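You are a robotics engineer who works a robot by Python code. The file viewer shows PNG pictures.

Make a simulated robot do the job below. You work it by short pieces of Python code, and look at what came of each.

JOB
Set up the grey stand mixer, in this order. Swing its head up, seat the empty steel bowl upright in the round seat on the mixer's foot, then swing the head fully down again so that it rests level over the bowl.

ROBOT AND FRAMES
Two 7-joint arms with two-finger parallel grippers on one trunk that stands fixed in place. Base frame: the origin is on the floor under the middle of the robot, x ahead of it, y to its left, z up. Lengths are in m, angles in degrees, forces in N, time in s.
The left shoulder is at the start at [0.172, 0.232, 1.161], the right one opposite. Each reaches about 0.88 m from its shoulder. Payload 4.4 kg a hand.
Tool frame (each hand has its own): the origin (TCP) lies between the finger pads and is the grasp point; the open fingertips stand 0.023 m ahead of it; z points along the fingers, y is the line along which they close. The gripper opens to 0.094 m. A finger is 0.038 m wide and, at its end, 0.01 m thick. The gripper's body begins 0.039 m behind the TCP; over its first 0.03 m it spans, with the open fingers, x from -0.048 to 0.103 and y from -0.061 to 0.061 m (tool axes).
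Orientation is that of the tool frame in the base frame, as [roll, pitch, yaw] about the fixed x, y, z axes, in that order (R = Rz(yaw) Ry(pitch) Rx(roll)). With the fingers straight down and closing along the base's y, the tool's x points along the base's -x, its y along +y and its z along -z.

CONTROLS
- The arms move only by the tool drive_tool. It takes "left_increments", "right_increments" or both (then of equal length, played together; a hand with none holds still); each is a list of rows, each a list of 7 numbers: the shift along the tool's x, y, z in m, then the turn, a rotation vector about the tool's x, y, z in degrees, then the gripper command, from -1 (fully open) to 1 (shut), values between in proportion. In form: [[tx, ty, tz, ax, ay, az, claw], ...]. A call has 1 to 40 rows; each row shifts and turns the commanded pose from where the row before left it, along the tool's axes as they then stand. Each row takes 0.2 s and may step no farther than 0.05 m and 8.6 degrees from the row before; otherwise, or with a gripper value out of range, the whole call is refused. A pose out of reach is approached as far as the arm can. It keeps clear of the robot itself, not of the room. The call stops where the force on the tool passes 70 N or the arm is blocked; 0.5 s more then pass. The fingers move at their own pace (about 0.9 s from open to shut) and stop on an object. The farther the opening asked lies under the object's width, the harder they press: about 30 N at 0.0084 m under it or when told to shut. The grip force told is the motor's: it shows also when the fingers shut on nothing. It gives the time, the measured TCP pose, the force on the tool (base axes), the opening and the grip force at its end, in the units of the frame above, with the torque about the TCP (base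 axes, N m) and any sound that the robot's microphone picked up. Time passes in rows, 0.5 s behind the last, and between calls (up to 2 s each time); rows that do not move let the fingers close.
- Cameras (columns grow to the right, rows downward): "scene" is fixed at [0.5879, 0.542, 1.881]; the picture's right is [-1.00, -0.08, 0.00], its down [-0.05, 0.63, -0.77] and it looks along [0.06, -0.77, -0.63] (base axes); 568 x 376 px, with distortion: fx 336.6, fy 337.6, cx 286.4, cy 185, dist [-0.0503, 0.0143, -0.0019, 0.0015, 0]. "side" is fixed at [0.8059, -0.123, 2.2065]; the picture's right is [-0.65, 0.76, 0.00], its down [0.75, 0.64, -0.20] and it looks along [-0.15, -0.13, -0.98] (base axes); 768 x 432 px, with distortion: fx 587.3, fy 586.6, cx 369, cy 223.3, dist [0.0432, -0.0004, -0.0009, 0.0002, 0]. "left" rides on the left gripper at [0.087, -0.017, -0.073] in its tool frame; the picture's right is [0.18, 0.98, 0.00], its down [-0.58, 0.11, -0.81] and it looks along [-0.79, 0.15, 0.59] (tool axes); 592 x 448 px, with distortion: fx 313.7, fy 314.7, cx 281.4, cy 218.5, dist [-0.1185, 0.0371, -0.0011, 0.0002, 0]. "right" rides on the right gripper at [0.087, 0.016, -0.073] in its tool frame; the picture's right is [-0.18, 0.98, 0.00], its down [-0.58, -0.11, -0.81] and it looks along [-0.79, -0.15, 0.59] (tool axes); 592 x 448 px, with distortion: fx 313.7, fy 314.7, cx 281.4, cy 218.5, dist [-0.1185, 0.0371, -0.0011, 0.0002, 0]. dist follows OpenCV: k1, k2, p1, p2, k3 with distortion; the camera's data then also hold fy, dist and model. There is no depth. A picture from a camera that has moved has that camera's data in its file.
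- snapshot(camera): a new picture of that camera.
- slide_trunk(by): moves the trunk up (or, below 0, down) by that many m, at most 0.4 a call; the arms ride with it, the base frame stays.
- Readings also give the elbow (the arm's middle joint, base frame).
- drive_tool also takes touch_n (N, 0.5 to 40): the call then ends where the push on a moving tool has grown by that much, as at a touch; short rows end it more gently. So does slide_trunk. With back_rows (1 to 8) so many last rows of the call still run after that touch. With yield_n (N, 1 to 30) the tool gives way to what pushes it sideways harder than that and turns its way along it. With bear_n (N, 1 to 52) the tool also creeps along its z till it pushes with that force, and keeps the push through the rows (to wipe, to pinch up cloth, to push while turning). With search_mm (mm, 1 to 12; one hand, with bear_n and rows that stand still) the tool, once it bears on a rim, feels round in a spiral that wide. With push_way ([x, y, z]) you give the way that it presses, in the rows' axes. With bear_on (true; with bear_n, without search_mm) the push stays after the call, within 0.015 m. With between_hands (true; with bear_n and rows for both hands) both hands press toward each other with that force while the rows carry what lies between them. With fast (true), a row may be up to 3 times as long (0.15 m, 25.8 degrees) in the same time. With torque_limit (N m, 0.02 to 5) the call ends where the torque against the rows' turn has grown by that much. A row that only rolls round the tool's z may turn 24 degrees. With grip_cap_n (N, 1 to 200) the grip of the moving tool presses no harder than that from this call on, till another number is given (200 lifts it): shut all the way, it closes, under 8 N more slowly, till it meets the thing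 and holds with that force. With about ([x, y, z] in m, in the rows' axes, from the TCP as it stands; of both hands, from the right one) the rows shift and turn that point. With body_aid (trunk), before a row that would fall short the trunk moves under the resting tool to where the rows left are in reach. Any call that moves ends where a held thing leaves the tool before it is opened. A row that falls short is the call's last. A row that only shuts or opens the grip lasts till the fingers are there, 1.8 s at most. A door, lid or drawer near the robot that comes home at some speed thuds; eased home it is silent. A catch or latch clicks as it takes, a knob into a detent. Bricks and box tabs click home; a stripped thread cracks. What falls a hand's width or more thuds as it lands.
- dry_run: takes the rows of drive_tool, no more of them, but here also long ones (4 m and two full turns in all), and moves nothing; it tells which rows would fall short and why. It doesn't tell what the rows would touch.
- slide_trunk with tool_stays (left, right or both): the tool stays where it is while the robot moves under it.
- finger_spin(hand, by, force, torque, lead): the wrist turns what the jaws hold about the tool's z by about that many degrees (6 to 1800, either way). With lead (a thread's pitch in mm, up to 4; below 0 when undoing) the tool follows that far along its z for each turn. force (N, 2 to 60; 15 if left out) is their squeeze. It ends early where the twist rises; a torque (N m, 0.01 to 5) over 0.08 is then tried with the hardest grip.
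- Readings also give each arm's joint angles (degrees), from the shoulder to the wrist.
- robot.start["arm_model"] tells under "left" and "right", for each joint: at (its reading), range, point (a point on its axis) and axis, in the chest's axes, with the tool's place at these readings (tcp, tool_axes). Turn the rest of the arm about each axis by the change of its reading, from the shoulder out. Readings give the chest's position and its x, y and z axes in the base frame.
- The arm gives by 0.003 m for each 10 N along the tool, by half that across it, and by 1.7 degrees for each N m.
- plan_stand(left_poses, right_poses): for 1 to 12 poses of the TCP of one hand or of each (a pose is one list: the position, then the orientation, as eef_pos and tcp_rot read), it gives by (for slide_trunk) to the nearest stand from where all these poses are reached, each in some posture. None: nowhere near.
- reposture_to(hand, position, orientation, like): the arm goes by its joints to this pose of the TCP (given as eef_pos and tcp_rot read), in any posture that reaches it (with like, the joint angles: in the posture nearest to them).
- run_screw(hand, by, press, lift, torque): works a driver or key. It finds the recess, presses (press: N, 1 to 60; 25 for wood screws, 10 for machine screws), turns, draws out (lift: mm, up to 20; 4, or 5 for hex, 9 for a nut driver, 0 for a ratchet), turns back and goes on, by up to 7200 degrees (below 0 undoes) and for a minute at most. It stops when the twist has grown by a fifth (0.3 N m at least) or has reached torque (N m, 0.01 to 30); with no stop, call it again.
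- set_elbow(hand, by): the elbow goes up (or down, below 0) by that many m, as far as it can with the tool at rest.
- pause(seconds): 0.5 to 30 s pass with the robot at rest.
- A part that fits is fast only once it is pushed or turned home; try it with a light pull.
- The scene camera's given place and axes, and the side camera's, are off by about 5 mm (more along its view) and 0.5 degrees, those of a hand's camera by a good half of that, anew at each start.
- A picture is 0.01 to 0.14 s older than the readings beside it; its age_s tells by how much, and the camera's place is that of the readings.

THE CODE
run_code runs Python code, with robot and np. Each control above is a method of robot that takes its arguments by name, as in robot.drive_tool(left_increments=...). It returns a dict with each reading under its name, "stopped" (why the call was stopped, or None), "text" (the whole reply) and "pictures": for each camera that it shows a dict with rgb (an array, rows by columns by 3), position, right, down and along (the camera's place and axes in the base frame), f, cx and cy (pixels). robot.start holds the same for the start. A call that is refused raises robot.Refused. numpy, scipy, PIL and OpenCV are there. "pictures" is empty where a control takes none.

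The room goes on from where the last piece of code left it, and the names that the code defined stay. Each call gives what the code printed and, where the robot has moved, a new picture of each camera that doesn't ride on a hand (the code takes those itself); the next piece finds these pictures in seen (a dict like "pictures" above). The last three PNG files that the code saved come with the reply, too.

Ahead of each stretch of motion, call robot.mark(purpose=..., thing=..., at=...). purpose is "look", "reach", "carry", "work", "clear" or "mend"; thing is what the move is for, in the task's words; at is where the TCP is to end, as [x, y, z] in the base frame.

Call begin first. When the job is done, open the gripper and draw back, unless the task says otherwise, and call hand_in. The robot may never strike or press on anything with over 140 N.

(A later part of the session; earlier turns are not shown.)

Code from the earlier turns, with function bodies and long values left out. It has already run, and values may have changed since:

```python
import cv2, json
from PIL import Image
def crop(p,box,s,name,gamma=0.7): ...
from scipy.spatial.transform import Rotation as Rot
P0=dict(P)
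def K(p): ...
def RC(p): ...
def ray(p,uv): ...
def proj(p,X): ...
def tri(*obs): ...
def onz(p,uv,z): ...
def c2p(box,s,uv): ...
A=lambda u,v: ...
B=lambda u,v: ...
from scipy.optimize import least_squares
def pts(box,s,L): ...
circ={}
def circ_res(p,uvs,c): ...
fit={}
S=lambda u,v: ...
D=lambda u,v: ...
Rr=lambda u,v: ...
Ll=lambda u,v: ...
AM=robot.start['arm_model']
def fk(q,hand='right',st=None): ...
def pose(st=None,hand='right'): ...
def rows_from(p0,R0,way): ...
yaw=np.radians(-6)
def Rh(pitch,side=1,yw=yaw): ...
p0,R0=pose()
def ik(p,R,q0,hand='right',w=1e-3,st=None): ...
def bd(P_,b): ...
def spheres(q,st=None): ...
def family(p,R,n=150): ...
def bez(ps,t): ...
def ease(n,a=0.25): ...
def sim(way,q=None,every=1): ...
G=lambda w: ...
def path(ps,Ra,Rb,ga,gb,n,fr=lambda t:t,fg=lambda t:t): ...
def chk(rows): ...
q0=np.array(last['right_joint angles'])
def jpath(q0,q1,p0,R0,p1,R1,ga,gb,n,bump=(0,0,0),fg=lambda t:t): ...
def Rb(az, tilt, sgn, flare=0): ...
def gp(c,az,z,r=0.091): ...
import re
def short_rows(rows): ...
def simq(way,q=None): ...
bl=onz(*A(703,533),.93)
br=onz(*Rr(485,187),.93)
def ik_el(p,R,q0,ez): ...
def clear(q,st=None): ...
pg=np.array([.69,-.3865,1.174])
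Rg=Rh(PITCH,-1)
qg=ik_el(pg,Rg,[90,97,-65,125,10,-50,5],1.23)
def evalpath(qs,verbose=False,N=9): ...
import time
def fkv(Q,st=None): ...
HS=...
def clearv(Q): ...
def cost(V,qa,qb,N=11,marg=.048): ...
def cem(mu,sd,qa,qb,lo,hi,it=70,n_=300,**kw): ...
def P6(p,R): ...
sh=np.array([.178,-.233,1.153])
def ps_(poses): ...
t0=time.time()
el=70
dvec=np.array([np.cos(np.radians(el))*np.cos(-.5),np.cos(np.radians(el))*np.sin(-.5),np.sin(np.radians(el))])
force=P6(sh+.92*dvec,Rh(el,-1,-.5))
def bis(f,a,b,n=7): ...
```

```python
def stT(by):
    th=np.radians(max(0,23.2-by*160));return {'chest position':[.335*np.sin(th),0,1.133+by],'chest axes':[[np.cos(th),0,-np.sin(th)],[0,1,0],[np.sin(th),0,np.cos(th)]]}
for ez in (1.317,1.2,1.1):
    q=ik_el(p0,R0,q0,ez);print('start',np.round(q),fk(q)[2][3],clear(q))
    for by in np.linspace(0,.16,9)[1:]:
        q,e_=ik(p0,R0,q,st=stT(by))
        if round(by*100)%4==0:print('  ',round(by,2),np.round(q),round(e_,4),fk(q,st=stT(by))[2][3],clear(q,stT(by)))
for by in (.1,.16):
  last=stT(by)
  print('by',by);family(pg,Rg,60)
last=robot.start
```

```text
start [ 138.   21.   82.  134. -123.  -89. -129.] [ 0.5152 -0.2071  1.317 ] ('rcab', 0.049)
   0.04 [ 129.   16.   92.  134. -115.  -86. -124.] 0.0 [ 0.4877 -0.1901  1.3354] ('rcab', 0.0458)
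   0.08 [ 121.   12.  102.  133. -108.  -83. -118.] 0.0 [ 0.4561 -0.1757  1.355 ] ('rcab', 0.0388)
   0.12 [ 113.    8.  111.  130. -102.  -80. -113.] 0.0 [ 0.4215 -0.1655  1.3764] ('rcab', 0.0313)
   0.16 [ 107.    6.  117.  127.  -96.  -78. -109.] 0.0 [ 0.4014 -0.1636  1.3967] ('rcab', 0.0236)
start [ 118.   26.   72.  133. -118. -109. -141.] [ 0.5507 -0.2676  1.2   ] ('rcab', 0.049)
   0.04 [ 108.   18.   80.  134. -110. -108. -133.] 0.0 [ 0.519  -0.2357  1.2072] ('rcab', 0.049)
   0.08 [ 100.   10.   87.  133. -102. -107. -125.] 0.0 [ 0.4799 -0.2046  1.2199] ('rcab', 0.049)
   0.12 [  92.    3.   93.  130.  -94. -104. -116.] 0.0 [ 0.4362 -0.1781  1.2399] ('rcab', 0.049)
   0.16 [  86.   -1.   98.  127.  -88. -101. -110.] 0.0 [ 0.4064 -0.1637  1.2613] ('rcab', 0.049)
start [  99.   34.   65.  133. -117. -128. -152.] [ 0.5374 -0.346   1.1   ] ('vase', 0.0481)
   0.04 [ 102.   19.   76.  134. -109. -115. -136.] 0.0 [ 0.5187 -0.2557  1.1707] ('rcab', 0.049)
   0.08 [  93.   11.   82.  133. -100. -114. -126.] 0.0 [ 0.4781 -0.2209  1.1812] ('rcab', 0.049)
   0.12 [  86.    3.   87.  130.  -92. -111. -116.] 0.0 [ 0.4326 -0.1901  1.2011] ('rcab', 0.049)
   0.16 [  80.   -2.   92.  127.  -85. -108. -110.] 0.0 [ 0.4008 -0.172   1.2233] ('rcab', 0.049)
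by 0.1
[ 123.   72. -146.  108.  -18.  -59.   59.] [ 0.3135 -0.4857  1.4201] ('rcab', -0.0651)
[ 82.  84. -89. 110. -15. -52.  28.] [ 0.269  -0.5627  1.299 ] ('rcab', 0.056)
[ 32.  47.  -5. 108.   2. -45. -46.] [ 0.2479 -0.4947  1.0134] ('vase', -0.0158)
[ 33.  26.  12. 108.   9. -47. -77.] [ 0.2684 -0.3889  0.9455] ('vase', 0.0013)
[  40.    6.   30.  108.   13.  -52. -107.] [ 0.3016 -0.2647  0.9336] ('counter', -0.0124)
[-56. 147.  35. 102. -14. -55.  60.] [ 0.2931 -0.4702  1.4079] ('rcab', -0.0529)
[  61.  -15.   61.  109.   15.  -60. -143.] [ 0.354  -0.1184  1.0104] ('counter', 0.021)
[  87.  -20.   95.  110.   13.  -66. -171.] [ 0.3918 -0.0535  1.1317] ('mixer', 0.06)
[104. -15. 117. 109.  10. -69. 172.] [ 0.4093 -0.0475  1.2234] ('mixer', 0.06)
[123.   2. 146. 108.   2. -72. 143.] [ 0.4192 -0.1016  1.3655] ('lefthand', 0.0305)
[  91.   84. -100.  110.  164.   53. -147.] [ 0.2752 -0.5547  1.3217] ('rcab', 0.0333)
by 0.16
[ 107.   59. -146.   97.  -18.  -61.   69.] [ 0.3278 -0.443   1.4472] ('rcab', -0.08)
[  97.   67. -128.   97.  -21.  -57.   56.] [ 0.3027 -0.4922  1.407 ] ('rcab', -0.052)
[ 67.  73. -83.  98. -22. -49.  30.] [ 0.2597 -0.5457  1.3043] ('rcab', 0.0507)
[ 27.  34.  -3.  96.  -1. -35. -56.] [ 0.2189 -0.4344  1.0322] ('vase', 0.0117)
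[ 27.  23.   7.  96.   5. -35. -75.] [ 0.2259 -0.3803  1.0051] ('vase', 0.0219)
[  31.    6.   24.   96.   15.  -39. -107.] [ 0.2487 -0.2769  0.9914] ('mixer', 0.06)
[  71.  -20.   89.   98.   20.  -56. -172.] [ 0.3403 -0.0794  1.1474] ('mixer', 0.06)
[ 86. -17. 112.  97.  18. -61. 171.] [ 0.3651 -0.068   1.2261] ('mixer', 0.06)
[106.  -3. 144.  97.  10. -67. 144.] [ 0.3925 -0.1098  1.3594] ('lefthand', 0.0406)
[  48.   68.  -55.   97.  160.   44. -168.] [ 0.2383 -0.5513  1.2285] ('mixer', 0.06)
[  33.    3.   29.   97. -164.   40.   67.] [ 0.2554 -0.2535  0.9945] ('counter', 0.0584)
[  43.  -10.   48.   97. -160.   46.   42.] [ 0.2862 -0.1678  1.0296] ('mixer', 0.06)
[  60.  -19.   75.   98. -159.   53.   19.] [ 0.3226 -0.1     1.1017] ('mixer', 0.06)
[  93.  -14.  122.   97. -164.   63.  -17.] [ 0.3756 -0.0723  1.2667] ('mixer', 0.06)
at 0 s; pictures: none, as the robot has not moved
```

```python
def fkv(Q,st=None):
    st=st or last;m=AM['right'];C=np.array(st['chest axes']).T;c=np.array(st['chest position']);n_=len(Q)
    R=np.tile(C,(n_,1,1));t=np.tile(c,(n_,1));ps=[];ax=[]
    for i in range(7):
        p=np.array(m['point'][i]);a=np.array(m['axis'][i]);a=a/np.linalg.norm(a);ps.append(R@p+t);ax.append(R@a)
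        th=np.radians(Q[:,i]-m['at'][i]);Kx=np.array([[0,-a[2],a[1]],[a[2],0,-a[0]],[-a[1],a[0],0]])
        Ri=np.eye(3)+np.sin(th)[:,None,None]*Kx+(1-np.cos(th))[:,None,None]*(Kx@Kx)
        t=np.einsum('nij,nj->ni',R,p-Ri@p)+t;R=R@Ri
    return R@np.array(m['tcp'])+t,R@np.array(m['tool_axes']).T,np.stack(ps,1),np.stack(ax,1)
bk_e=(bl-br)/np.linalg.norm(bl-br);bk_u=np.array([0.1528,-0.5414,0.8268]);BK=np.c_[bk_e,bk_u,np.cross(bk_e,bk_u)]
BOX={'rcab':([0.1,-0.8,1.45],[1.2,-0.383,2.4]),'light':([0.1,-0.42,1.438],[.8,-0.374,1.46]),'bcab':([0.868,-0.8,1.44],[1.2,1,2.4]),'rh':([0.41,-0.39,1.465],[0.505,-0.338,1.7]),
'counter':([0.365,-0.8,0],[1.2,1,0.91]),'wall':([-1,-1,0],[1.3,-0.79,2.4]),'mustard':([0.5,0.17,0.9],[0.8,0.3,1.1]),'lefthand':([0.34,-0.02,1.44],[0.52,0.11,1.72]),'mixer':([0.775,-0.48,0.9],[1.09,-0.33,1.23])}
def cyl(C,c,r_,top): return np.hypot(np.maximum(0,np.linalg.norm(C[...,:2]-np.array(c),axis=-1)-r_),np.maximum(0,C[...,2]-top))
def sph(Q,st=None):
    x,R,ps,ax=fkv(Q,st);C=[];r_=[]
    for t in np.linspace(0,1,7): C+=[ps[:,1]*(1-t)+ps[:,3]*t,ps[:,3]*(1-t)+ps[:,5]*t];r_+=[.06-.01*t,.05]
    for k in (-1,1): C+=[ps[:,3]+k*.03*ax[:,3],ps[:,5]+k*.02*ax[:,5]];r_+=[.053,.048]
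    for o,rr in HS: C.append(x+R@np.array(o));r_.append(rr)
    return np.stack(C,1),np.array(r_),x,R
def dists(Q,st=None):
    C,r_,x,R=sph(Q,st)
    d={k:(bd(C,b)-r_).min(1) for k,b in BOX.items()}
    d['book']=(bd((C-br)@BK,([0,0,-.015],[.35,.24,.015]))-r_).min(1)
    d['small']=(cyl(C,(.6235,-.194),.068,.973)-r_).min(1)
    d['vase']=(np.minimum(cyl(C,(.431,-.478),.02,1.045),cyl(C,(.431,-.478),.042,1.0))-r_).min(1)
    d['chest']=(bd(C[:,-7:],([-.2,-.31,.6],[.29,.31,1.35]))-r_[-7:]).min(1)
    return d,x,R
def clear(q,st=None):
    d=dists(np.array([q],float),st)[0];k=min(d,key=lambda k:d[k][0]);return k,round(float(d[k][0]),3)
def resid(v,qa,qb,marg=.055,N=13):
    W=np.vstack([qa,v.reshape(-1,7),qb]);ts=np.linspace(0,1,N)
    Q=W[:-1,None]+(W[1:]-W[:-1])[:,None]*ts[:,None];sh_=Q.shape[:2]
    d,x,R=dists(Q.reshape(-1,7));x=x.reshape(*sh_,3);R=R.reshape(*sh_,9)
    dev=np.linalg.norm(x-(x[:,:1]+(x[:,-1:]-x[:,:1])*ts[:,None]),axis=2)
    sink=np.minimum(x[:,:1,2],x[:,-1:,2])-x[...,2]
    return np.r_[np.diff(x,axis=1).ravel(),.07*np.diff(R,axis=1).ravel(),3*np.maximum(0,marg-np.array(list(d.values()))).ravel(),3*np.maximum(0,dev-.13).ravel(),3*np.maximum(0,sink-.02).ravel(),1.5e-4*np.diff(W,axis=0).ravel()]
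def show(qs,N=7):
    L=0
    for a,b in zip(qs[:-1],qs[1:]):
        Q=np.linspace(a,b,N);x=fkv(Q)[0];L+=np.linalg.norm(np.diff(x,axis=0),axis=1).sum();print('--',np.linalg.norm(x-np.linspace(x[0],x[-1],N),axis=1).max().round(3))
        for q in Q: f=fk(q);print(np.round(q),f[0].round(2),f[2][3].round(2),f[2][5].round(2),clear(q))
    print('L',L)
lo=np.array([50,17,-120,40,-150,-95,-160]);hi=np.array([150,105,120,136,150,95,160])
sols=[]
for v in ([88,25,15,75,0,-70,-70],[98,22,42,100,-30,-75,-100,92,50,-25,100,10,-75,-50]):
    k=len(v)//7;s=least_squares(resid,np.array(v,float),args=(q0,qg),bounds=(np.tile(lo,k),np.tile(hi,k)),x_scale=20,max_nfev=150);sols.append(s.x.reshape(-1,7));print('cost',s.cost);show([q0,*sols[-1],qg])
def overlay(p,q,s_=2,g=.55):
    im=cv2.resize((255*(p['rgb']/255.)**g).astype(np.uint8),None,fx=s_,fy=s_);C,r_,_,_=sph(np.array([q],float))
    for c,rr in zip(C[0],r_):
        uv=(proj(p,c)[0]+.5)*s_;cv2.circle(im,tuple(int(a) for a in uv),int(rr*p['f']/((c-p['position'])@p['along'])*s_),(0,255,0),1)
    return im
Image.fromarray(overlay(P0['side'],q0)[:500,600:1300]).save('a.png')
```

```text
cost 0.31373344497253924
-- 0.182
[ 138.   21.   82.  134. -123.  -89. -129.] [ 0.32 -0.49  1.16] [ 0.52 -0.21  1.32] [ 0.32 -0.49  1.33] ('light', 0.066)
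[ 129.   22.   75.  134.  -95.  -90. -107.] [ 0.36 -0.55  1.19] [ 0.54 -0.22  1.26] [ 0.32 -0.48  1.34] ('rcab', 0.057)
[119.  22.  68. 134. -68. -91. -85.] [ 0.39 -0.59  1.25] [ 0.55 -0.24  1.21] [ 0.33 -0.47  1.34] ('rcab', 0.042)
[110.  23.  61. 134. -41. -92. -63.] [ 0.44 -0.58  1.33] [ 0.56 -0.26  1.15] [ 0.35 -0.45  1.35] ('light', 0.029)
[101.  23.  55. 134. -14. -93. -41.] [ 0.5  -0.53  1.38] [ 0.55 -0.27  1.09] [ 0.37 -0.43  1.35] ('light', 0.03)
[ 92.  24.  48. 134.  14. -94. -19.] [ 0.55 -0.44  1.4 ] [ 0.54 -0.29  1.04] [ 0.4  -0.41  1.34] ('light', 0.018)
[ 82.  24.  41. 134.  41. -95.   3.] [ 0.58 -0.33  1.36] [ 0.52 -0.31  0.98] [ 0.43 -0.38  1.31] ('counter', 0.013)
-- 0.197
[ 82.  24.  41. 134.  41. -95.   3.] [ 0.58 -0.33  1.36] [ 0.52 -0.31  0.98] [ 0.43 -0.38  1.31] ('counter', 0.013)
[ 84.  38.  23. 133.  35. -88.   5.] [ 0.58 -0.28  1.41] [ 0.51 -0.38  1.03] [ 0.43 -0.32  1.36] ('vase', 0.012)
[ 85.  51.   5. 132.  28. -81.   6.] [ 0.59 -0.22  1.41] [ 0.49 -0.44  1.07] [ 0.44 -0.26  1.37] ('vase', -0.005)
[ 86.  64. -13. 131.  22. -74.   8.] [ 0.63 -0.2   1.38] [ 0.45 -0.49  1.12] [ 0.47 -0.23  1.34] ('vase', -0.0)
[ 87.  78. -31. 130.  15. -66.  10.] [ 0.67 -0.21  1.32] [ 0.4  -0.54  1.16] [ 0.51 -0.23  1.29] ('vase', 0.041)
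[ 88.  91. -49. 129.   9. -59.  11.] [ 0.69 -0.28  1.25] [ 0.34 -0.57  1.2 ] [ 0.53 -0.28  1.23] ('mixer', 0.072)
[ 89. 105. -66. 128.   3. -52.  13.] [ 0.69 -0.39  1.17] [ 0.27 -0.59  1.23] [ 0.53 -0.37  1.17] ('mixer', 0.06)
L 1.0435956050776487
cost 0.06305564690004628
-- 0.133
[ 138.   21.   82.  134. -123.  -89. -129.] [ 0.32 -0.49  1.16] [ 0.52 -0.21  1.32] [ 0.32 -0.49  1.33] ('light', 0.066)
[ 130.   23.   80.  127.  -95.  -90. -113.] [ 0.39 -0.57  1.19] [ 0.54 -0.23  1.27] [ 0.35 -0.52  1.33] ('rcab', 0.06)
[122.  24.  78. 120. -67. -91. -96.] [ 0.47 -0.63  1.23] [ 0.55 -0.25  1.22] [ 0.39 -0.54  1.34] ('rcab', 0.051)
[114.  26.  76. 114. -39. -92. -80.] [ 0.55 -0.65  1.27] [ 0.55 -0.27  1.17] [ 0.43 -0.56  1.33] ('rcab', 0.054)
[106.  27.  74. 107. -11. -93. -63.] [ 0.62 -0.64  1.3 ] [ 0.55 -0.29  1.13] [ 0.47 -0.58  1.32] ('book', 0.062)
[ 98.  29.  72. 100.  17. -94. -47.] [ 0.67 -0.6   1.3 ] [ 0.54 -0.32  1.08] [ 0.51 -0.59  1.29] ('book', 0.056)
[ 90.  30.  70.  93.  45. -95. -30.] [ 0.7  -0.56  1.29] [ 0.53 -0.34  1.04] [ 0.55 -0.61  1.25] ('vase', 0.052)
-- 0.05
[ 90.  30.  70.  93.  45. -95. -30.] [ 0.7  -0.56  1.29] [ 0.53 -0.34  1.04] [ 0.55 -0.61  1.25] ('vase', 0.052)
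[ 92.  28.  63.  90.  50. -94. -21.] [ 0.74 -0.49  1.32] [ 0.53 -0.32  1.04] [ 0.6  -0.57  1.28] ('small', 0.058)
[ 93.  26.  55.  87.  54. -93. -12.] [ 0.76 -0.42  1.34] [ 0.54 -0.3   1.05] [ 0.64 -0.52  1.3 ] ('mixer', 0.049)
[ 95.  23.  47.  84.  59. -91.  -3.] [ 0.78 -0.34  1.35] [ 0.54 -0.28  1.06] [ 0.68 -0.46  1.32] ('light', 0.041)
[ 96.  21.  39.  81.  64. -90.   6.] [ 0.79 -0.26  1.36] [ 0.55 -0.26  1.06] [ 0.71 -0.39  1.34] ('light', 0.039)
[ 98.  19.  31.  78.  69. -89.  15.] [ 0.8  -0.17  1.36] [ 0.55 -0.24  1.07] [ 0.73 -0.32  1.35] ('small', 0.044)
[ 99.  17.  23.  75.  73. -88.  24.] [ 0.79 -0.1   1.36] [ 0.55 -0.22  1.07] [ 0.75 -0.25  1.36] ('small', 0.048)
-- 0.102
[ 99.  17.  23.  75.  73. -88.  24.] [ 0.79 -0.1   1.36] [ 0.55 -0.22  1.07] [ 0.75 -0.25  1.36] ('small', 0.048)
[ 97.  32.   8.  84.  62. -82.  22.] [ 0.79 -0.15  1.38] [ 0.55 -0.31  1.09] [ 0.69 -0.27  1.41] ('light', 0.05)
[ 96.  46.  -7.  93.  50. -76.  21.] [ 0.79 -0.19  1.38] [ 0.52 -0.39  1.11] [ 0.65 -0.26  1.41] ('light', 0.05)
[ 94.  61. -21. 101.  38. -70.  19.] [ 0.78 -0.23  1.36] [ 0.48 -0.46  1.14] [ 0.62 -0.25  1.38] ('vase', 0.036)
[ 93.  76. -36. 110.  26. -64.  17.] [ 0.77 -0.27  1.31] [ 0.42 -0.52  1.17] [ 0.61 -0.27  1.32] ('vase', 0.045)
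[ 91.  90. -51. 119.  14. -58.  15.] [ 0.74 -0.33  1.25] [ 0.35 -0.57  1.2 ] [ 0.58 -0.31  1.24] ('mixer', 0.013)
[ 89. 105. -66. 128.   3. -52.  13.] [ 0.69 -0.39  1.17] [ 0.27 -0.59  1.23] [ 0.53 -0.37  1.17] ('mixer', 0.06)
L 1.393495585076691
at 0 s; pictures: a.png
```

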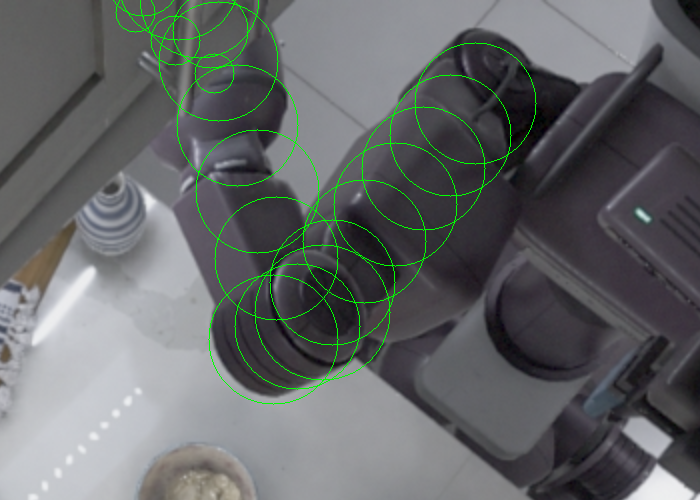

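```python
fw=np.array([np.cos(yaw),np.sin(yaw),0]);Z=np.array([0,0,1.])
H0=np.array([.753,-.393,1.174]);hinge=H0+.285*fw-.035*Z
def arc(th,H=None,hg=None):
    H=H0 if H is None else H;hg=hinge if hg is None else hg
    return hg+Rot.from_rotvec(np.radians(th)*np.cross(Z,fw)).apply(H-hg)
print(arc(50))
cands={}
for yw in (-6,-2,3):
 for pitch in (0,10):
  Rg=Rh(pitch,1,np.radians(yw));pg=H0-.055*Rg[:,2]
  qg,e_=ik(pg,Rg,[158,10,143,125,-10,-78,-38])
  for bump in [(0,0.0,0.05),(0.01,0.02,0.04),(0,-0.02,0.06)]:
    way=jpath(q0,qg,p0,R0,pg,Rg,-1,G(.05),24,bump=bump)
    w2=way+[(H0-.03*Rg[:,2],Rg,0),(H0-.008*Rg[:,2],Rg,0)]+[(arc(t)-.008*Rg[:,2],Rg,0) for t in np.linspace(4,56,14)]
    s,t=short_rows(rows_from(p0,R0,w2));Q=simq(way);d=dists(Q)[0];k=min(d,key=lambda k:d[k].min())
    print(yw,pitch,bump,s,re.findall(r'short by [\d.]+ m',t),k,d[k].min().round(3),np.round(Q[-1]));cands[yw,pitch,bump]=way
```

```text
[ 0.8809 -0.4064  1.3798]
-6 0 (0, 0.0, 0.05) [19, 20, 21, 22, 28, 29, 30, 31, 32, 33, 34, 35, 36, 37] ['short by 0.004 m'] lefthand 0.049 [153.   5. 137. 125. -11. -77. -33.]
-6 0 (0.01, 0.02, 0.04) [17, 18, 19, 28, 29, 30, 31, 32, 33, 34, 35, 36, 37] ['short by 0.017 m'] lefthand 0.05 [152.   4. 136. 125. -11. -78. -31.]
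-6 0 (0, -0.02, 0.06) [21, 22, 23, 24, 28, 29, 30, 31, 32, 33, 34, 35, 36, 37] ['short by 0.013 m'] lefthand 0.05 [154.   6. 138. 125. -11. -77. -35.]
-6 10 (0, 0.0, 0.05) [30, 31, 32, 33, 34, 35] ['short by 0.019 m'] mixer 0.042 [155.  13. 147. 125.  -2. -86. -47.]
-6 10 (0.01, 0.02, 0.04) [30, 31, 32, 33, 34, 35] ['short by 0.02 m'] mixer 0.042 [154.  11. 145. 125.  -1. -86. -44.]
-6 10 (0, -0.02, 0.06) [30, 31, 32, 33, 34, 35] ['short by 0.019 m'] mixer 0.042 [155.  14. 147. 125.  -2. -86. -47.]
-2 0 (0, 0.0, 0.05) [29, 30, 31, 32, 33, 34, 35] ['short by 0.015 m'] mixer 0.052 [154.   9. 138. 124. -15. -81. -35.]
-2 0 (0.01, 0.02, 0.04) [29, 30, 31, 32, 33, 34, 35] ['short by 0.015 m'] mixer 0.052 [153.   7. 136. 124. -15. -82. -33.]
-2 0 (0, -0.02, 0.06) [29, 30, 31, 32, 33, 34, 35] ['short by 0.015 m'] mixer 0.052 [155.  10. 138. 124. -16. -81. -37.]
-2 10 (0, 0.0, 0.05) [] [] mixer 0.043 [155.  17. 147. 124.  -7. -89. -48.]
-2 10 (0.01, 0.02, 0.04) [] [] mixer 0.043 [154.  15. 145. 124.  -6. -89. -46.]
-2 10 (0, -0.02, 0.06) [] [] mixer 0.043 [155.  17. 147. 124.  -8. -89. -48.]
3 0 (0, 0.0, 0.05) [] [] mixer 0.052 [154.  13. 138. 123. -21. -86. -37.]
3 0 (0.01, 0.02, 0.04) [] [] mixer 0.052 [153.  12. 137. 123. -20. -86. -35.]
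3 0 (0, -0.02, 0.06) [] [] mixer 0.052 [155.  14. 139. 123. -21. -85. -38.]
3 10 (0, 0.0, 0.05) [] [] mixer 0.043 [155.  21. 146. 122. -14. -93. -49.]
3 10 (0.01, 0.02, 0.04) [] [] mixer 0.043 [154.  19. 145. 122. -13. -93. -47.]
3 10 (0, -0.02, 0.06) [] [] mixer 0.043 [156.  21. 147. 122. -15. -92. -50.]
at 0 s; pictures: scene, side
```

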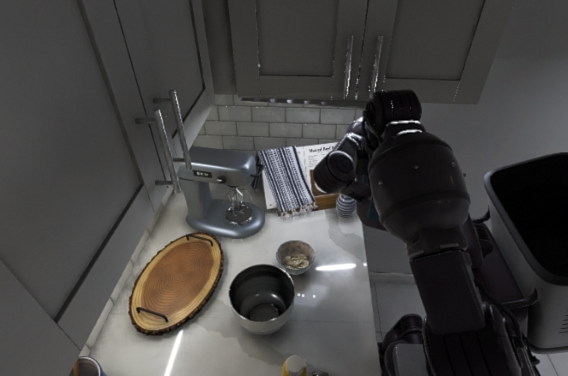

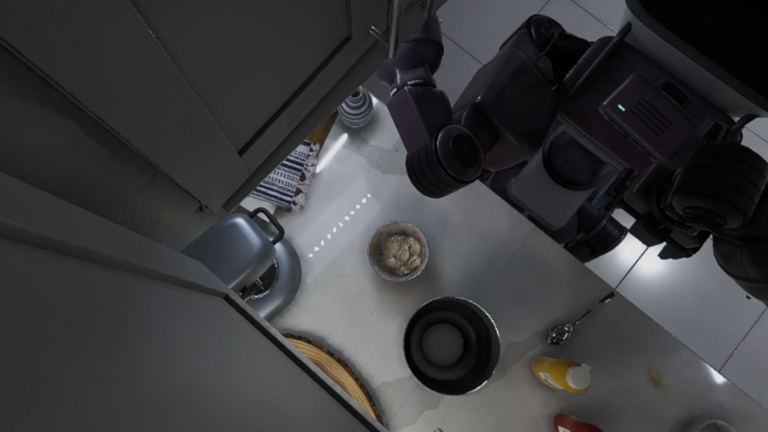

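```python
YW=np.radians(2.5);Rg=Rh(4,1,YW);pg=H0-.06*Rg[:,2]
qg,e_=ik(pg,Rg,[158,10,143,125,-10,-78,-38])
way=jpath(q0,qg,p0,R0,pg,Rg,-1,G(.05),24,bump=(0.01,0.025,0.04))
sim(way,every=3)
rows=rows_from(p0,R0,way);chk(rows)
def go(way,**kw):
    global last,cmd
    rows=rows_from(*cmd,way);r_=robot.drive_tool(right_increments=rows,**kw);last=r_
    cmd=way[-1][:2] if not r_['stopped'] else pose(r_)
    print('\n'.join(x for x in r_['text'].split('\n') if not x.startswith('left_')));return r_
def snap(c='right'): return robot.snapshot(camera=c)['pictures'][c]
cmd=(p0,R0)
a=np.array(rows)
if not short_rows(rows)[0] and np.linalg.norm(a[:,3:6],axis=1).max()<8.55:
    robot.mark(purpose='reach',thing="mixer's head",at=[float(x) for x in H0-.008*Rg[:,2]])
    go(way);h1=snap();crop(h1,(0,0,592,448),2,'a.png')
```

```text
0 [ 0.3244 -0.4941  1.1638] [ 138.   21.   83.  134. -122.  -89. -128.] 0.0 [ 0.5156 -0.2055  1.3159] ('light', 0.066)
3 [ 0.3652 -0.4964  1.1622] [ 138.   19.   85.  132. -113.  -93. -120.] 0.0 [ 0.516  -0.1925  1.3122] ('light', 0.069)
6 [ 0.4365 -0.4928  1.1606] [ 138.   15.   90.  131.  -98.  -97. -104.] 0.0 [ 0.5148 -0.1697  1.3072] ('light', 0.079)
9 [ 0.5082 -0.48    1.1613] [140.  12.  96. 130. -81. -98. -86.] 0.0 [ 0.5092 -0.1461  1.3079] ('book', 0.09)
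12 [ 0.5732 -0.4605  1.1645] [143.   9. 105. 128. -64. -96. -70.] 0.0 [ 0.4991 -0.1264  1.3166] ('book', 0.091)
15 [ 0.6273 -0.4375  1.1689] [147.   9. 116. 127. -47. -92. -57.] 0.0 [ 0.487  -0.1152  1.3317] ('lefthand', 0.078)
18 [ 0.6681 -0.4146  1.1717] [151.  10. 128. 125. -31. -89. -47.] 0.0 [ 0.4761 -0.1169  1.3506] ('lefthand', 0.075)
21 [ 0.6887 -0.3995  1.1708] [153.  13. 137. 124. -19. -89. -41.] 0.0 [ 0.4708 -0.1282  1.3646] ('mixer', 0.06)
23 [ 0.6932 -0.3956  1.1698] [154.  14. 140. 124. -16. -89. -40.] 0.0 [ 0.4699 -0.1333  1.3683] ('mixer', 0.053)
24 max step 0.025 7.6 every row is in reach
time: 6.3
right_eef_pos: [0.693, -0.3951, 1.1704]
right_tcp_rot: [86.2, 0.0, 92.4]
right_force: [-0.6, -0.1, -0.8]
right_wrist_torque: [-0.03, 0.03, 0.02]
right_grip_width: 0.0498
right_finger_force: 0.1
right_joint angles: [148.9, 8.1, 134.2, 124.2, -12.9, -91.0, -31.7]
right_elbow: [0.4827, -0.1022, 1.3345]
right joints allow a turn about the tool's z of: [220.0, 0.0]
trunk travel left (down, up): [-0.141, 0.247]
chest position: [0.1323, 0.0001, 1.1327]
chest axes: [[0.9191, 0.0, -0.3941], [0.0, 1.0, 0.0001], [0.3941, -0.0001, 0.9191]]
at 6 s; pictures: scene, side, a.png
```

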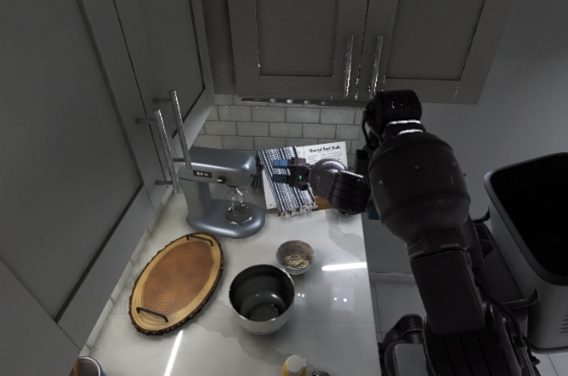

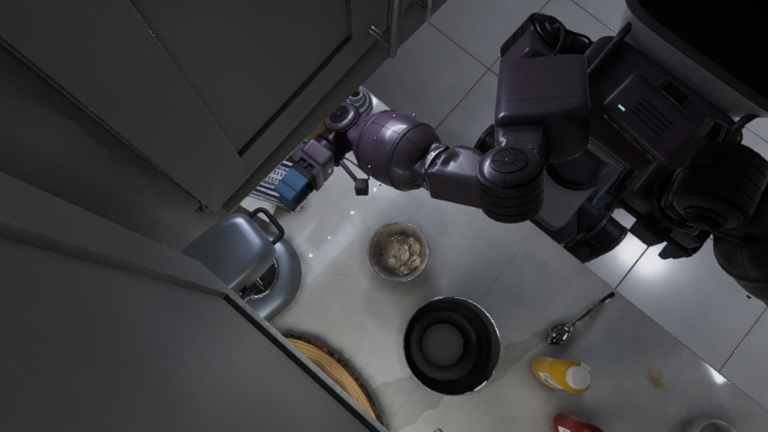

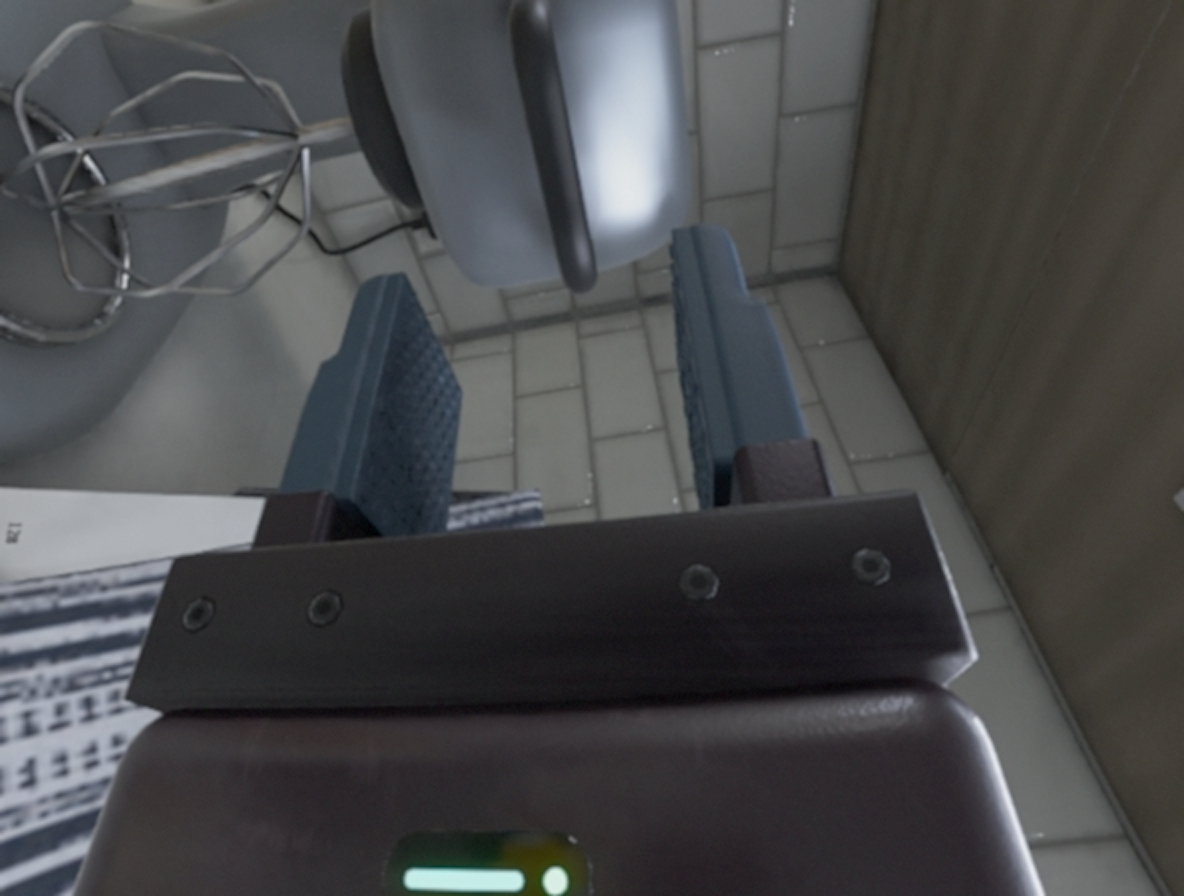

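```python
P1=dict(seen);P1['left']=snap('left');P1['right']=h1;st1=last
H=lambda u,v:(h1,c2p((0,0),2,(u,v)))
B2=lambda u,v:(P0['side'],c2p((150,120),6,(u,v)))
print('far corner',tri(H(580,275),B2(668,540)),'near corner',tri(H(531,15),B2(790,680)))
print('whisk top',tri(H(303,137),Ll(128,607),A(515,405)),'tip',tri(H(55,208),(P0['left'],c2p((0,50),5,(288,342)))))
print('cab underside corner',[onz(*H(838,272),z) for z in (1.44,1.45,1.46)])
print('seat',[ (onz(*H(*uv),.9414)-fit['seat'][:3]) for uv in [(10,92),(88,160),(125,255),(100,322),(40,337)]])
def mark_pts(p,box,s,X,name,gamma=.7):
    im=p['rgb'][box[1]:box[3],box[0]:box[2]];im=cv2.resize(im,None,fx=s,fy=s,interpolation=cv2.INTER_CUBIC);im=(255*(im/255.)**gamma).astype(np.uint8)
    for uv in proj(p,np.array(X)): cv2.circle(im,(int((uv[0]-box[0]+.5)*s),int((uv[1]-box[1]+.5)*s)),3,(255,0,0),-1)
    Image.fromarray(im).save(name)
p,R=pose()
F=[p+R@np.array(o) for o in [(0,.025,.023),(.019,.025,.0),(-.019,.025,.0),(0,-.025,.023),(.019,-.025,0),(.087,.016,-.073)]]
mark_pts(P1['side'],(220,80,400,260),6,F+[H0],'a.png');mark_pts(P1['scene'],(230,130,350,220),8,F+[H0],'b.png')
crop(P1['left'],(0,0,310,260),3,'c.png')
```

```text
far corner (array([ 0.7579, -0.4183,  1.1758]), [array([2.1, 4.7]), array([0.4, 1.5])]) near corner (array([ 0.7659, -0.358 ,  1.1773]), [array([ 6. , 14.2]), array([1.9, 2.8])])
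whisk top (array([ 0.8512, -0.3969,  1.0829]), [array([ 4.1, -0.2]), array([-1.3, -0.4]), array([-0.2,  1.1])]) tip (array([ 0.8653, -0.4021,  0.9552]), [array([ 1.7, -0.2]), array([ 0.3, -0.5])])
cab underside corner [array([ 1.1759, -0.7804,  1.44  ]), array([ 1.1976, -0.7986,  1.45  ]), array([ 1.2193, -0.8169,  1.46  ])]
seat [array([ 0.0453,  0.0393, -0.    ]), array([ 0.0585,  0.0008, -0.    ]), array([ 0.0356, -0.0405, -0.    ]), array([-0.0083, -0.0484, -0.    ]), array([-0.0391, -0.0299, -0.    ])]
at 6 s; pictures: a.png, b.png, c.png
```

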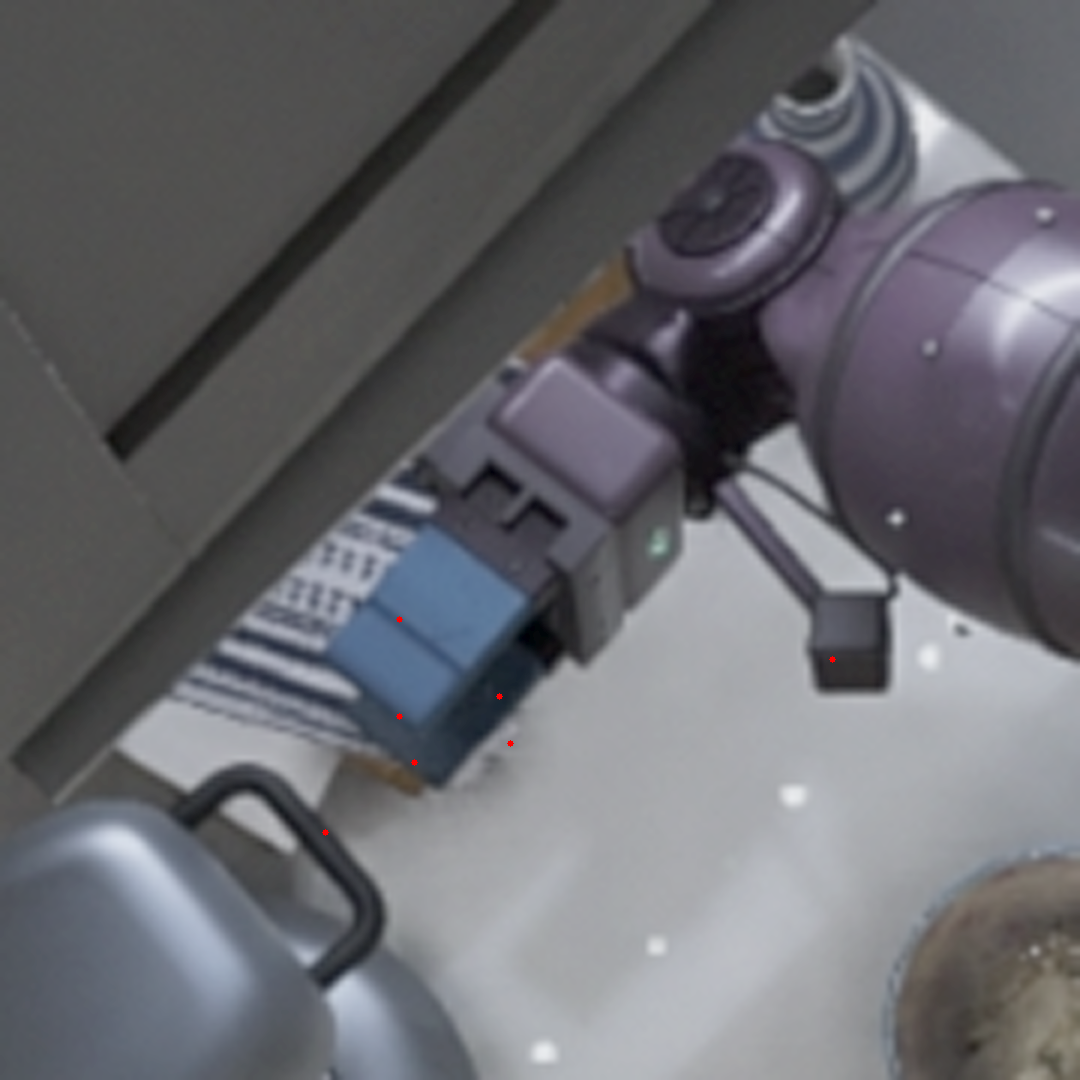

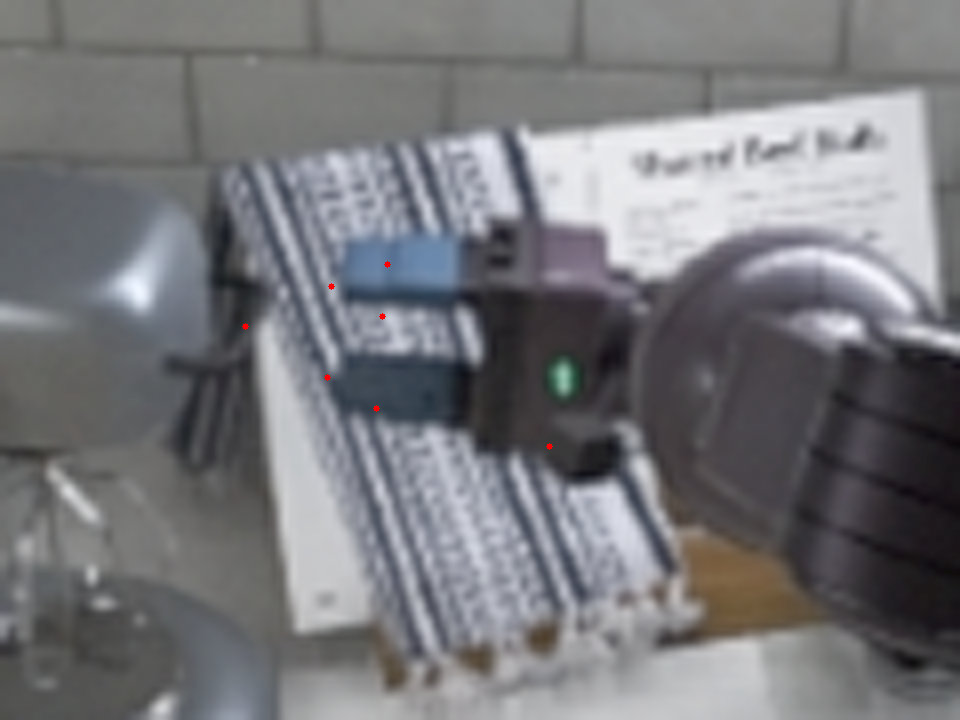

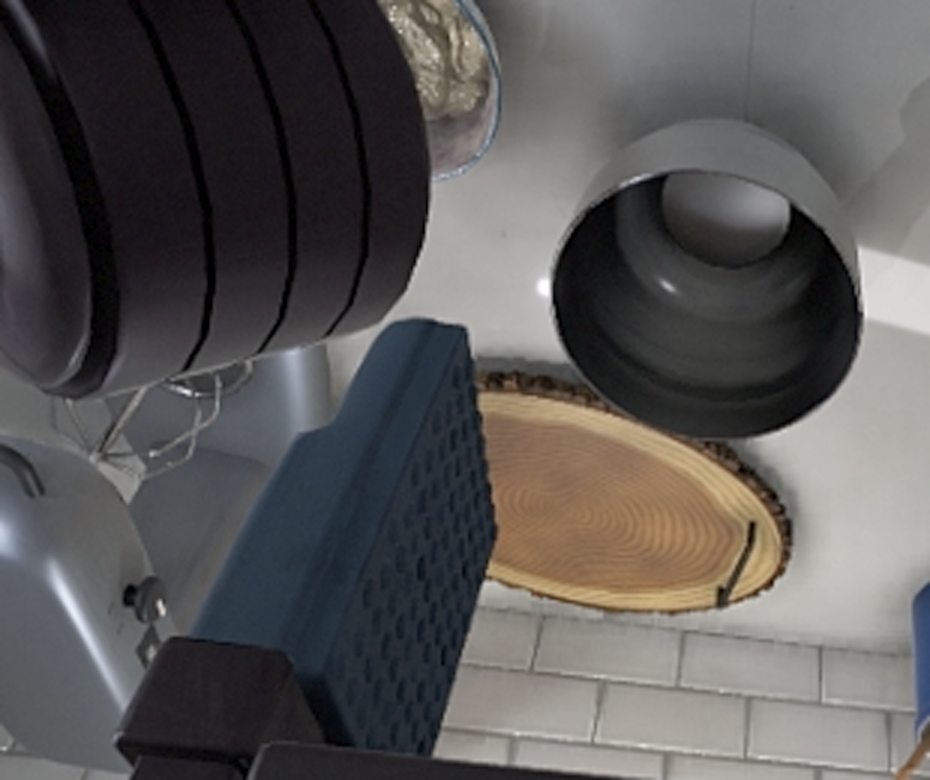

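```python
for PP in (P0,P1):
    for k in PP: PP[k]['name']=k
CAM=['scene','side','left','right'];CORR={k:np.zeros(6) for k in CAM}
def cor(p,c=None,name=None):
    c=CORR[name or p['name']] if c is None else c
    R_=RC(p);q=dict(p);q['position']=p['position']+R_.T@c[:3];R2=Rot.from_rotvec(c[3:]).as_matrix()@R_
    q['right'],q['down'],q['along']=R2;return q
B3=lambda u,v:(P1['side'],c2p((220,80),6,(u,v)));A3=lambda u,v:(P1['scene'],c2p((230,130),8,(u,v)))
T=lambda *o:p+R@np.array(o)
known=[(T(-.0175,.035,.022),B3(326,648),.7),(T(.0175,.035,.022),B3(418,722),.7),(T(.018,-.035,.022),B3(437,787),.7),
 (T(-.018,.035,.023),A3(348,240),.7),(T(.019,.025,.023),A3(342,302),.7),(T(.018,-.035,.023),A3(338,418),.8),
 (T(.019,-.025,.023),H(405,274),3),(T(-.019,-.025,.023),H(461,390),3),(T(.019,.025,.023),H(672,229),3)]
ties={'p1':(S(650,188),D(478,312)),'light':(S(603,251),D(454,426)),'vase':(D(712,183),Rr(648,343)),'knob':(A(420,358),Ll(205,800)),
'root':(A(607,332),B(565,365),Ll(50,655)),'wtop':(H(303,137),Ll(128,607)),'wtip':(H(55,208),(P0['left'],c2p((0,50),5,(288,342)))),
't1':(S(417,795),Ll(1003,700)),'t2':(S(345,772),Ll(962,805)),'spot':(Ll(672,312),(P0['side'],c2p((350,205),5,(110,542)))),
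'bookc':(A(703,533),B(545,258),Rr(690,492)),'led':(A3(563,378),B3(658,545),H(495,880)),'farc':(H(580,275),B2(668,540),A(672,275))}
cobs={k:[(P0[n],u_) for n,u_ in v.items()] for k,v in circ.items()}
cobs['seat'].append((h1,pts((0,0),2,[(10,92),(88,160),(125,255),(100,322),(40,337)])))
def unpack(v):
    cs={k:v[6*i:6*i+6] for i,k in enumerate(CAM)};X=dict(zip(ties,v[24:24+3*len(ties)].reshape(-1,3)));Cc=dict(zip(cobs,v[24+3*len(ties):].reshape(-1,4)));return cs,X,Cc
def bres(v):
    cs,X,Cc=unpack(v);out=[];cache={}
    def cc(p_):
        if id(p_) not in cache: cache[id(p_)]=cor(p_,cs[p_['name']])
        return cache[id(p_)]
    for k in CAM: out+=list(cs[k]/(np.array([.004,.004,.007,.006,.006,.006])*(1 if k in('scene','side') else .6)))
    for Xk,(p_,uv),s_ in known: out+=list((proj(cc(p_),Xk)[0]-uv)/s_)
    for k,ob in ties.items():
        for p_,uv in ob: out+=list((proj(cc(p_),X[k])[0]-uv)/max(.6,.001*p_['f']/np.linalg.norm(X[k]-p_['position'])))
    for k,ob in cobs.items():
        for p_,uv in ob: out+=list(np.array(circ_res(cc(p_),uv,Cc[k]))/max(.6,.0007*p_['f']/np.linalg.norm(Cc[k][:3]-p_['position'])))
    return np.array(out)
def bundle():
    global CORR,XT,fit
    v0=np.r_[np.concatenate([CORR[k] for k in CAM]),np.concatenate([tri(*o)[0] for o in ties.values()]),np.concatenate([fit[k] for k in cobs])]
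    s=least_squares(bres,v0,loss='soft_l1',x_scale=.005,max_nfev=25);CORR,XT,fit=unpack(s.x);print('rms',np.std(s.fun));print(CORR,XT,fit,sep='\n')
bundle()
C_=lambda o:(cor(o[0]),o[1])
zb=XT['farc'][2]
for uv in [(700,565),(735,612),(770,660)]: print(onz(*C_(B2(*uv)),zb))
print('roots',onz(*C_(B2(603,580)),zb),onz(*C_(B2(738,738)),zb),'nose',onz(*C_(B2(668,655)),zb+.01))
```

```text
rms 0.5471430605787376
{'scene': array([-0.0024,  0.0003,  0.0008,  0.0016,  0.0033, -0.0008]), 'side': array([ 0.0029,  0.0011,  0.0045,  0.0026, -0.0037,  0.0052]), 'left': array([ 0.0009, -0.0002, -0.0021, -0.0001, -0.0014,  0.0019]), 'right': array([ 0.0021, -0.0007, -0.0019,  0.0019,  0.0005,  0.0016])}
{'p1': array([ 0.7402, -0.3797,  1.5186]), 'light': array([ 0.8   , -0.3658,  1.4462]), 'vase': array([ 0.4317, -0.4738,  1.0413]), 'knob': array([ 0.8904, -0.3326,  1.1698]), 'root': array([ 0.7859, -0.3541,  1.1786]), 'wtop': array([ 0.8559, -0.3974,  1.0794]), 'wtip': array([ 0.864 , -0.4008,  0.9559]), 't1': array([0.9907, 0.0596, 0.9437]), 't2': array([1.0853, 0.0427, 0.9591]), 'spot': array([ 0.7547, -0.1476,  0.9121]), 'bookc': array([ 0.7517, -0.4504,  0.9305]), 'led': array([ 0.619 , -0.3697,  1.1675]), 'farc': array([ 0.7551, -0.4116,  1.1775])}
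{'rim': array([0.7052, 0.0097, 1.0533, 0.0923]), 'bot': array([0.7055, 0.0098, 0.9197, 0.0441]), 'seat': array([ 0.8569, -0.3971,  0.9478,  0.0534]), 'small': array([ 0.6227, -0.1888,  0.9777,  0.0645])}
[ 0.7545 -0.3987  1.1775]
[ 0.7582 -0.3812  1.1775]
[ 0.7622 -0.3636  1.1775]
roots [ 0.7766 -0.4172  1.1775] [ 0.7855 -0.3549  1.1775] nose [ 0.7809 -0.3847  1.1875]
at 6 s; pictures: none, as the robot has not moved
```

```python
yaw=np.radians(-8.5);fw=np.array([np.cos(yaw),np.sin(yaw),0]);lat=np.cross(Z,fw)
H0=np.array([.757,-.3845,1.177]);hinge=H0+.28*fw-.035*Z
pgr=H0-.012*Rg[:,2]
way=path([cmd[0],pgr-.03*Rg[:,2],pgr],Rg,Rg,G(.05),G(.03),6)+[(pgr,Rg,1)]
rows=rows_from(*cmd,way);chk(rows)
w2=way+[(arc(t)-.012*Rg[:,2],Rg,1) for t in np.linspace(2,56,28)];chk(rows_from(*cmd,w2))
for yw,pitch in [(4,6),(5,8),(3,10)]:
    R_=Rh(pitch,1,np.radians(yw));pg_=H0-.012*R_[:,2]
    w=path([cmd[0],pg_-.03*R_[:,2],pg_],Rg,R_,G(.05),G(.03),6)+[(arc(t)-.012*R_[:,2],R_,1) for t in np.linspace(0,56,29)];chk(rows_from(*cmd,w))
```

```text
7 max step 0.012 0.0 every row is in reach
35 max step 0.012 0.0 right hand would fall short: row 17 (row 17: the arm would meet the robot's body; short by 0.005 m and 0.0 degrees; another posture of the arm reaches the last pose; with body_aid the robot looks for a place from which the rows are in reach)
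35 max step 0.012 0.5 every row is in reach
35 max step 0.012 0.9 every row is in reach
35 max step 0.012 1.2 every row is in reach
at 6 s; pictures: scene, side
```

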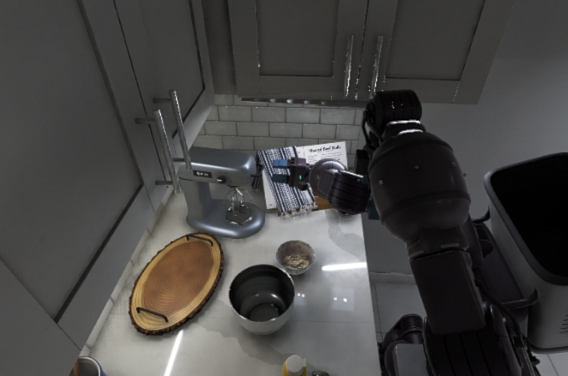

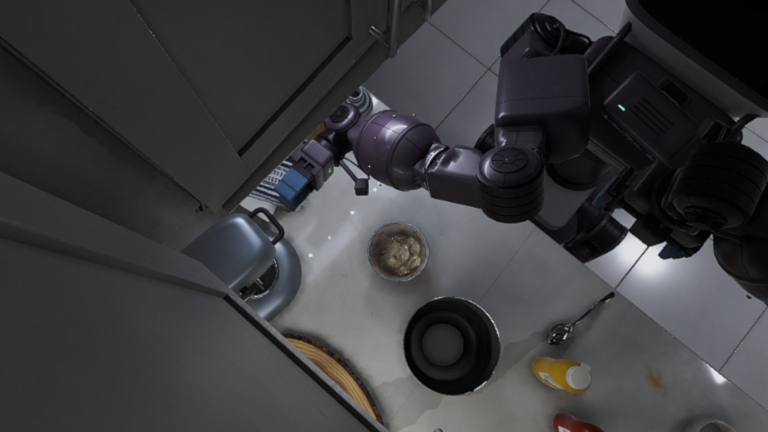

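```python
def Rm(pitch,yw,side=1): return Rot.from_rotvec(-np.radians(pitch)*lat).as_matrix()@Rh(0,side,np.radians(yw))
R1=Rm(7,4);pgr=H0-.012*R1[:,2]
way=path([cmd[0],pgr-.03*R1[:,2],pgr],Rg,R1,G(.05),G(.03),6)+[(pgr,R1,1)]
go(way,grip_cap_n=20);h2=snap();h2['name']='right';crop(h2,(0,0,592,448),2,'a.png');crop(snap('side'),(200,130,360,290),6,'b.png')
```

```text
time: 9.3
right_eef_pos: [0.7451, -0.3863, 1.1769]
right_tcp_rot: [83.1, 1.3, 93.6]
right_force: [-0.9, -0.1, 3.9]
right_wrist_torque: [-0.06, 0.08, -0.03]
right_grip_width: 0.0097
right_finger_force: 18.3
right_joint angles: [146.7, 7.6, 135.6, 115.1, -8.5, -85.9, -32.0]
right_elbow: [0.4876, -0.1059, 1.3197]
right joints allow a turn about the tool's z of: [220.0, 0.0]
trunk travel left (down, up): [-0.141, 0.247]
chest position: [0.1317, 0.0003, 1.133]
chest axes: [[0.9195, 0.0, -0.3931], [0.0, 1.0, -0.0001], [0.3931, 0.0001, 0.9195]]
at 9 s; pictures: scene, side, a.png, b.png
```

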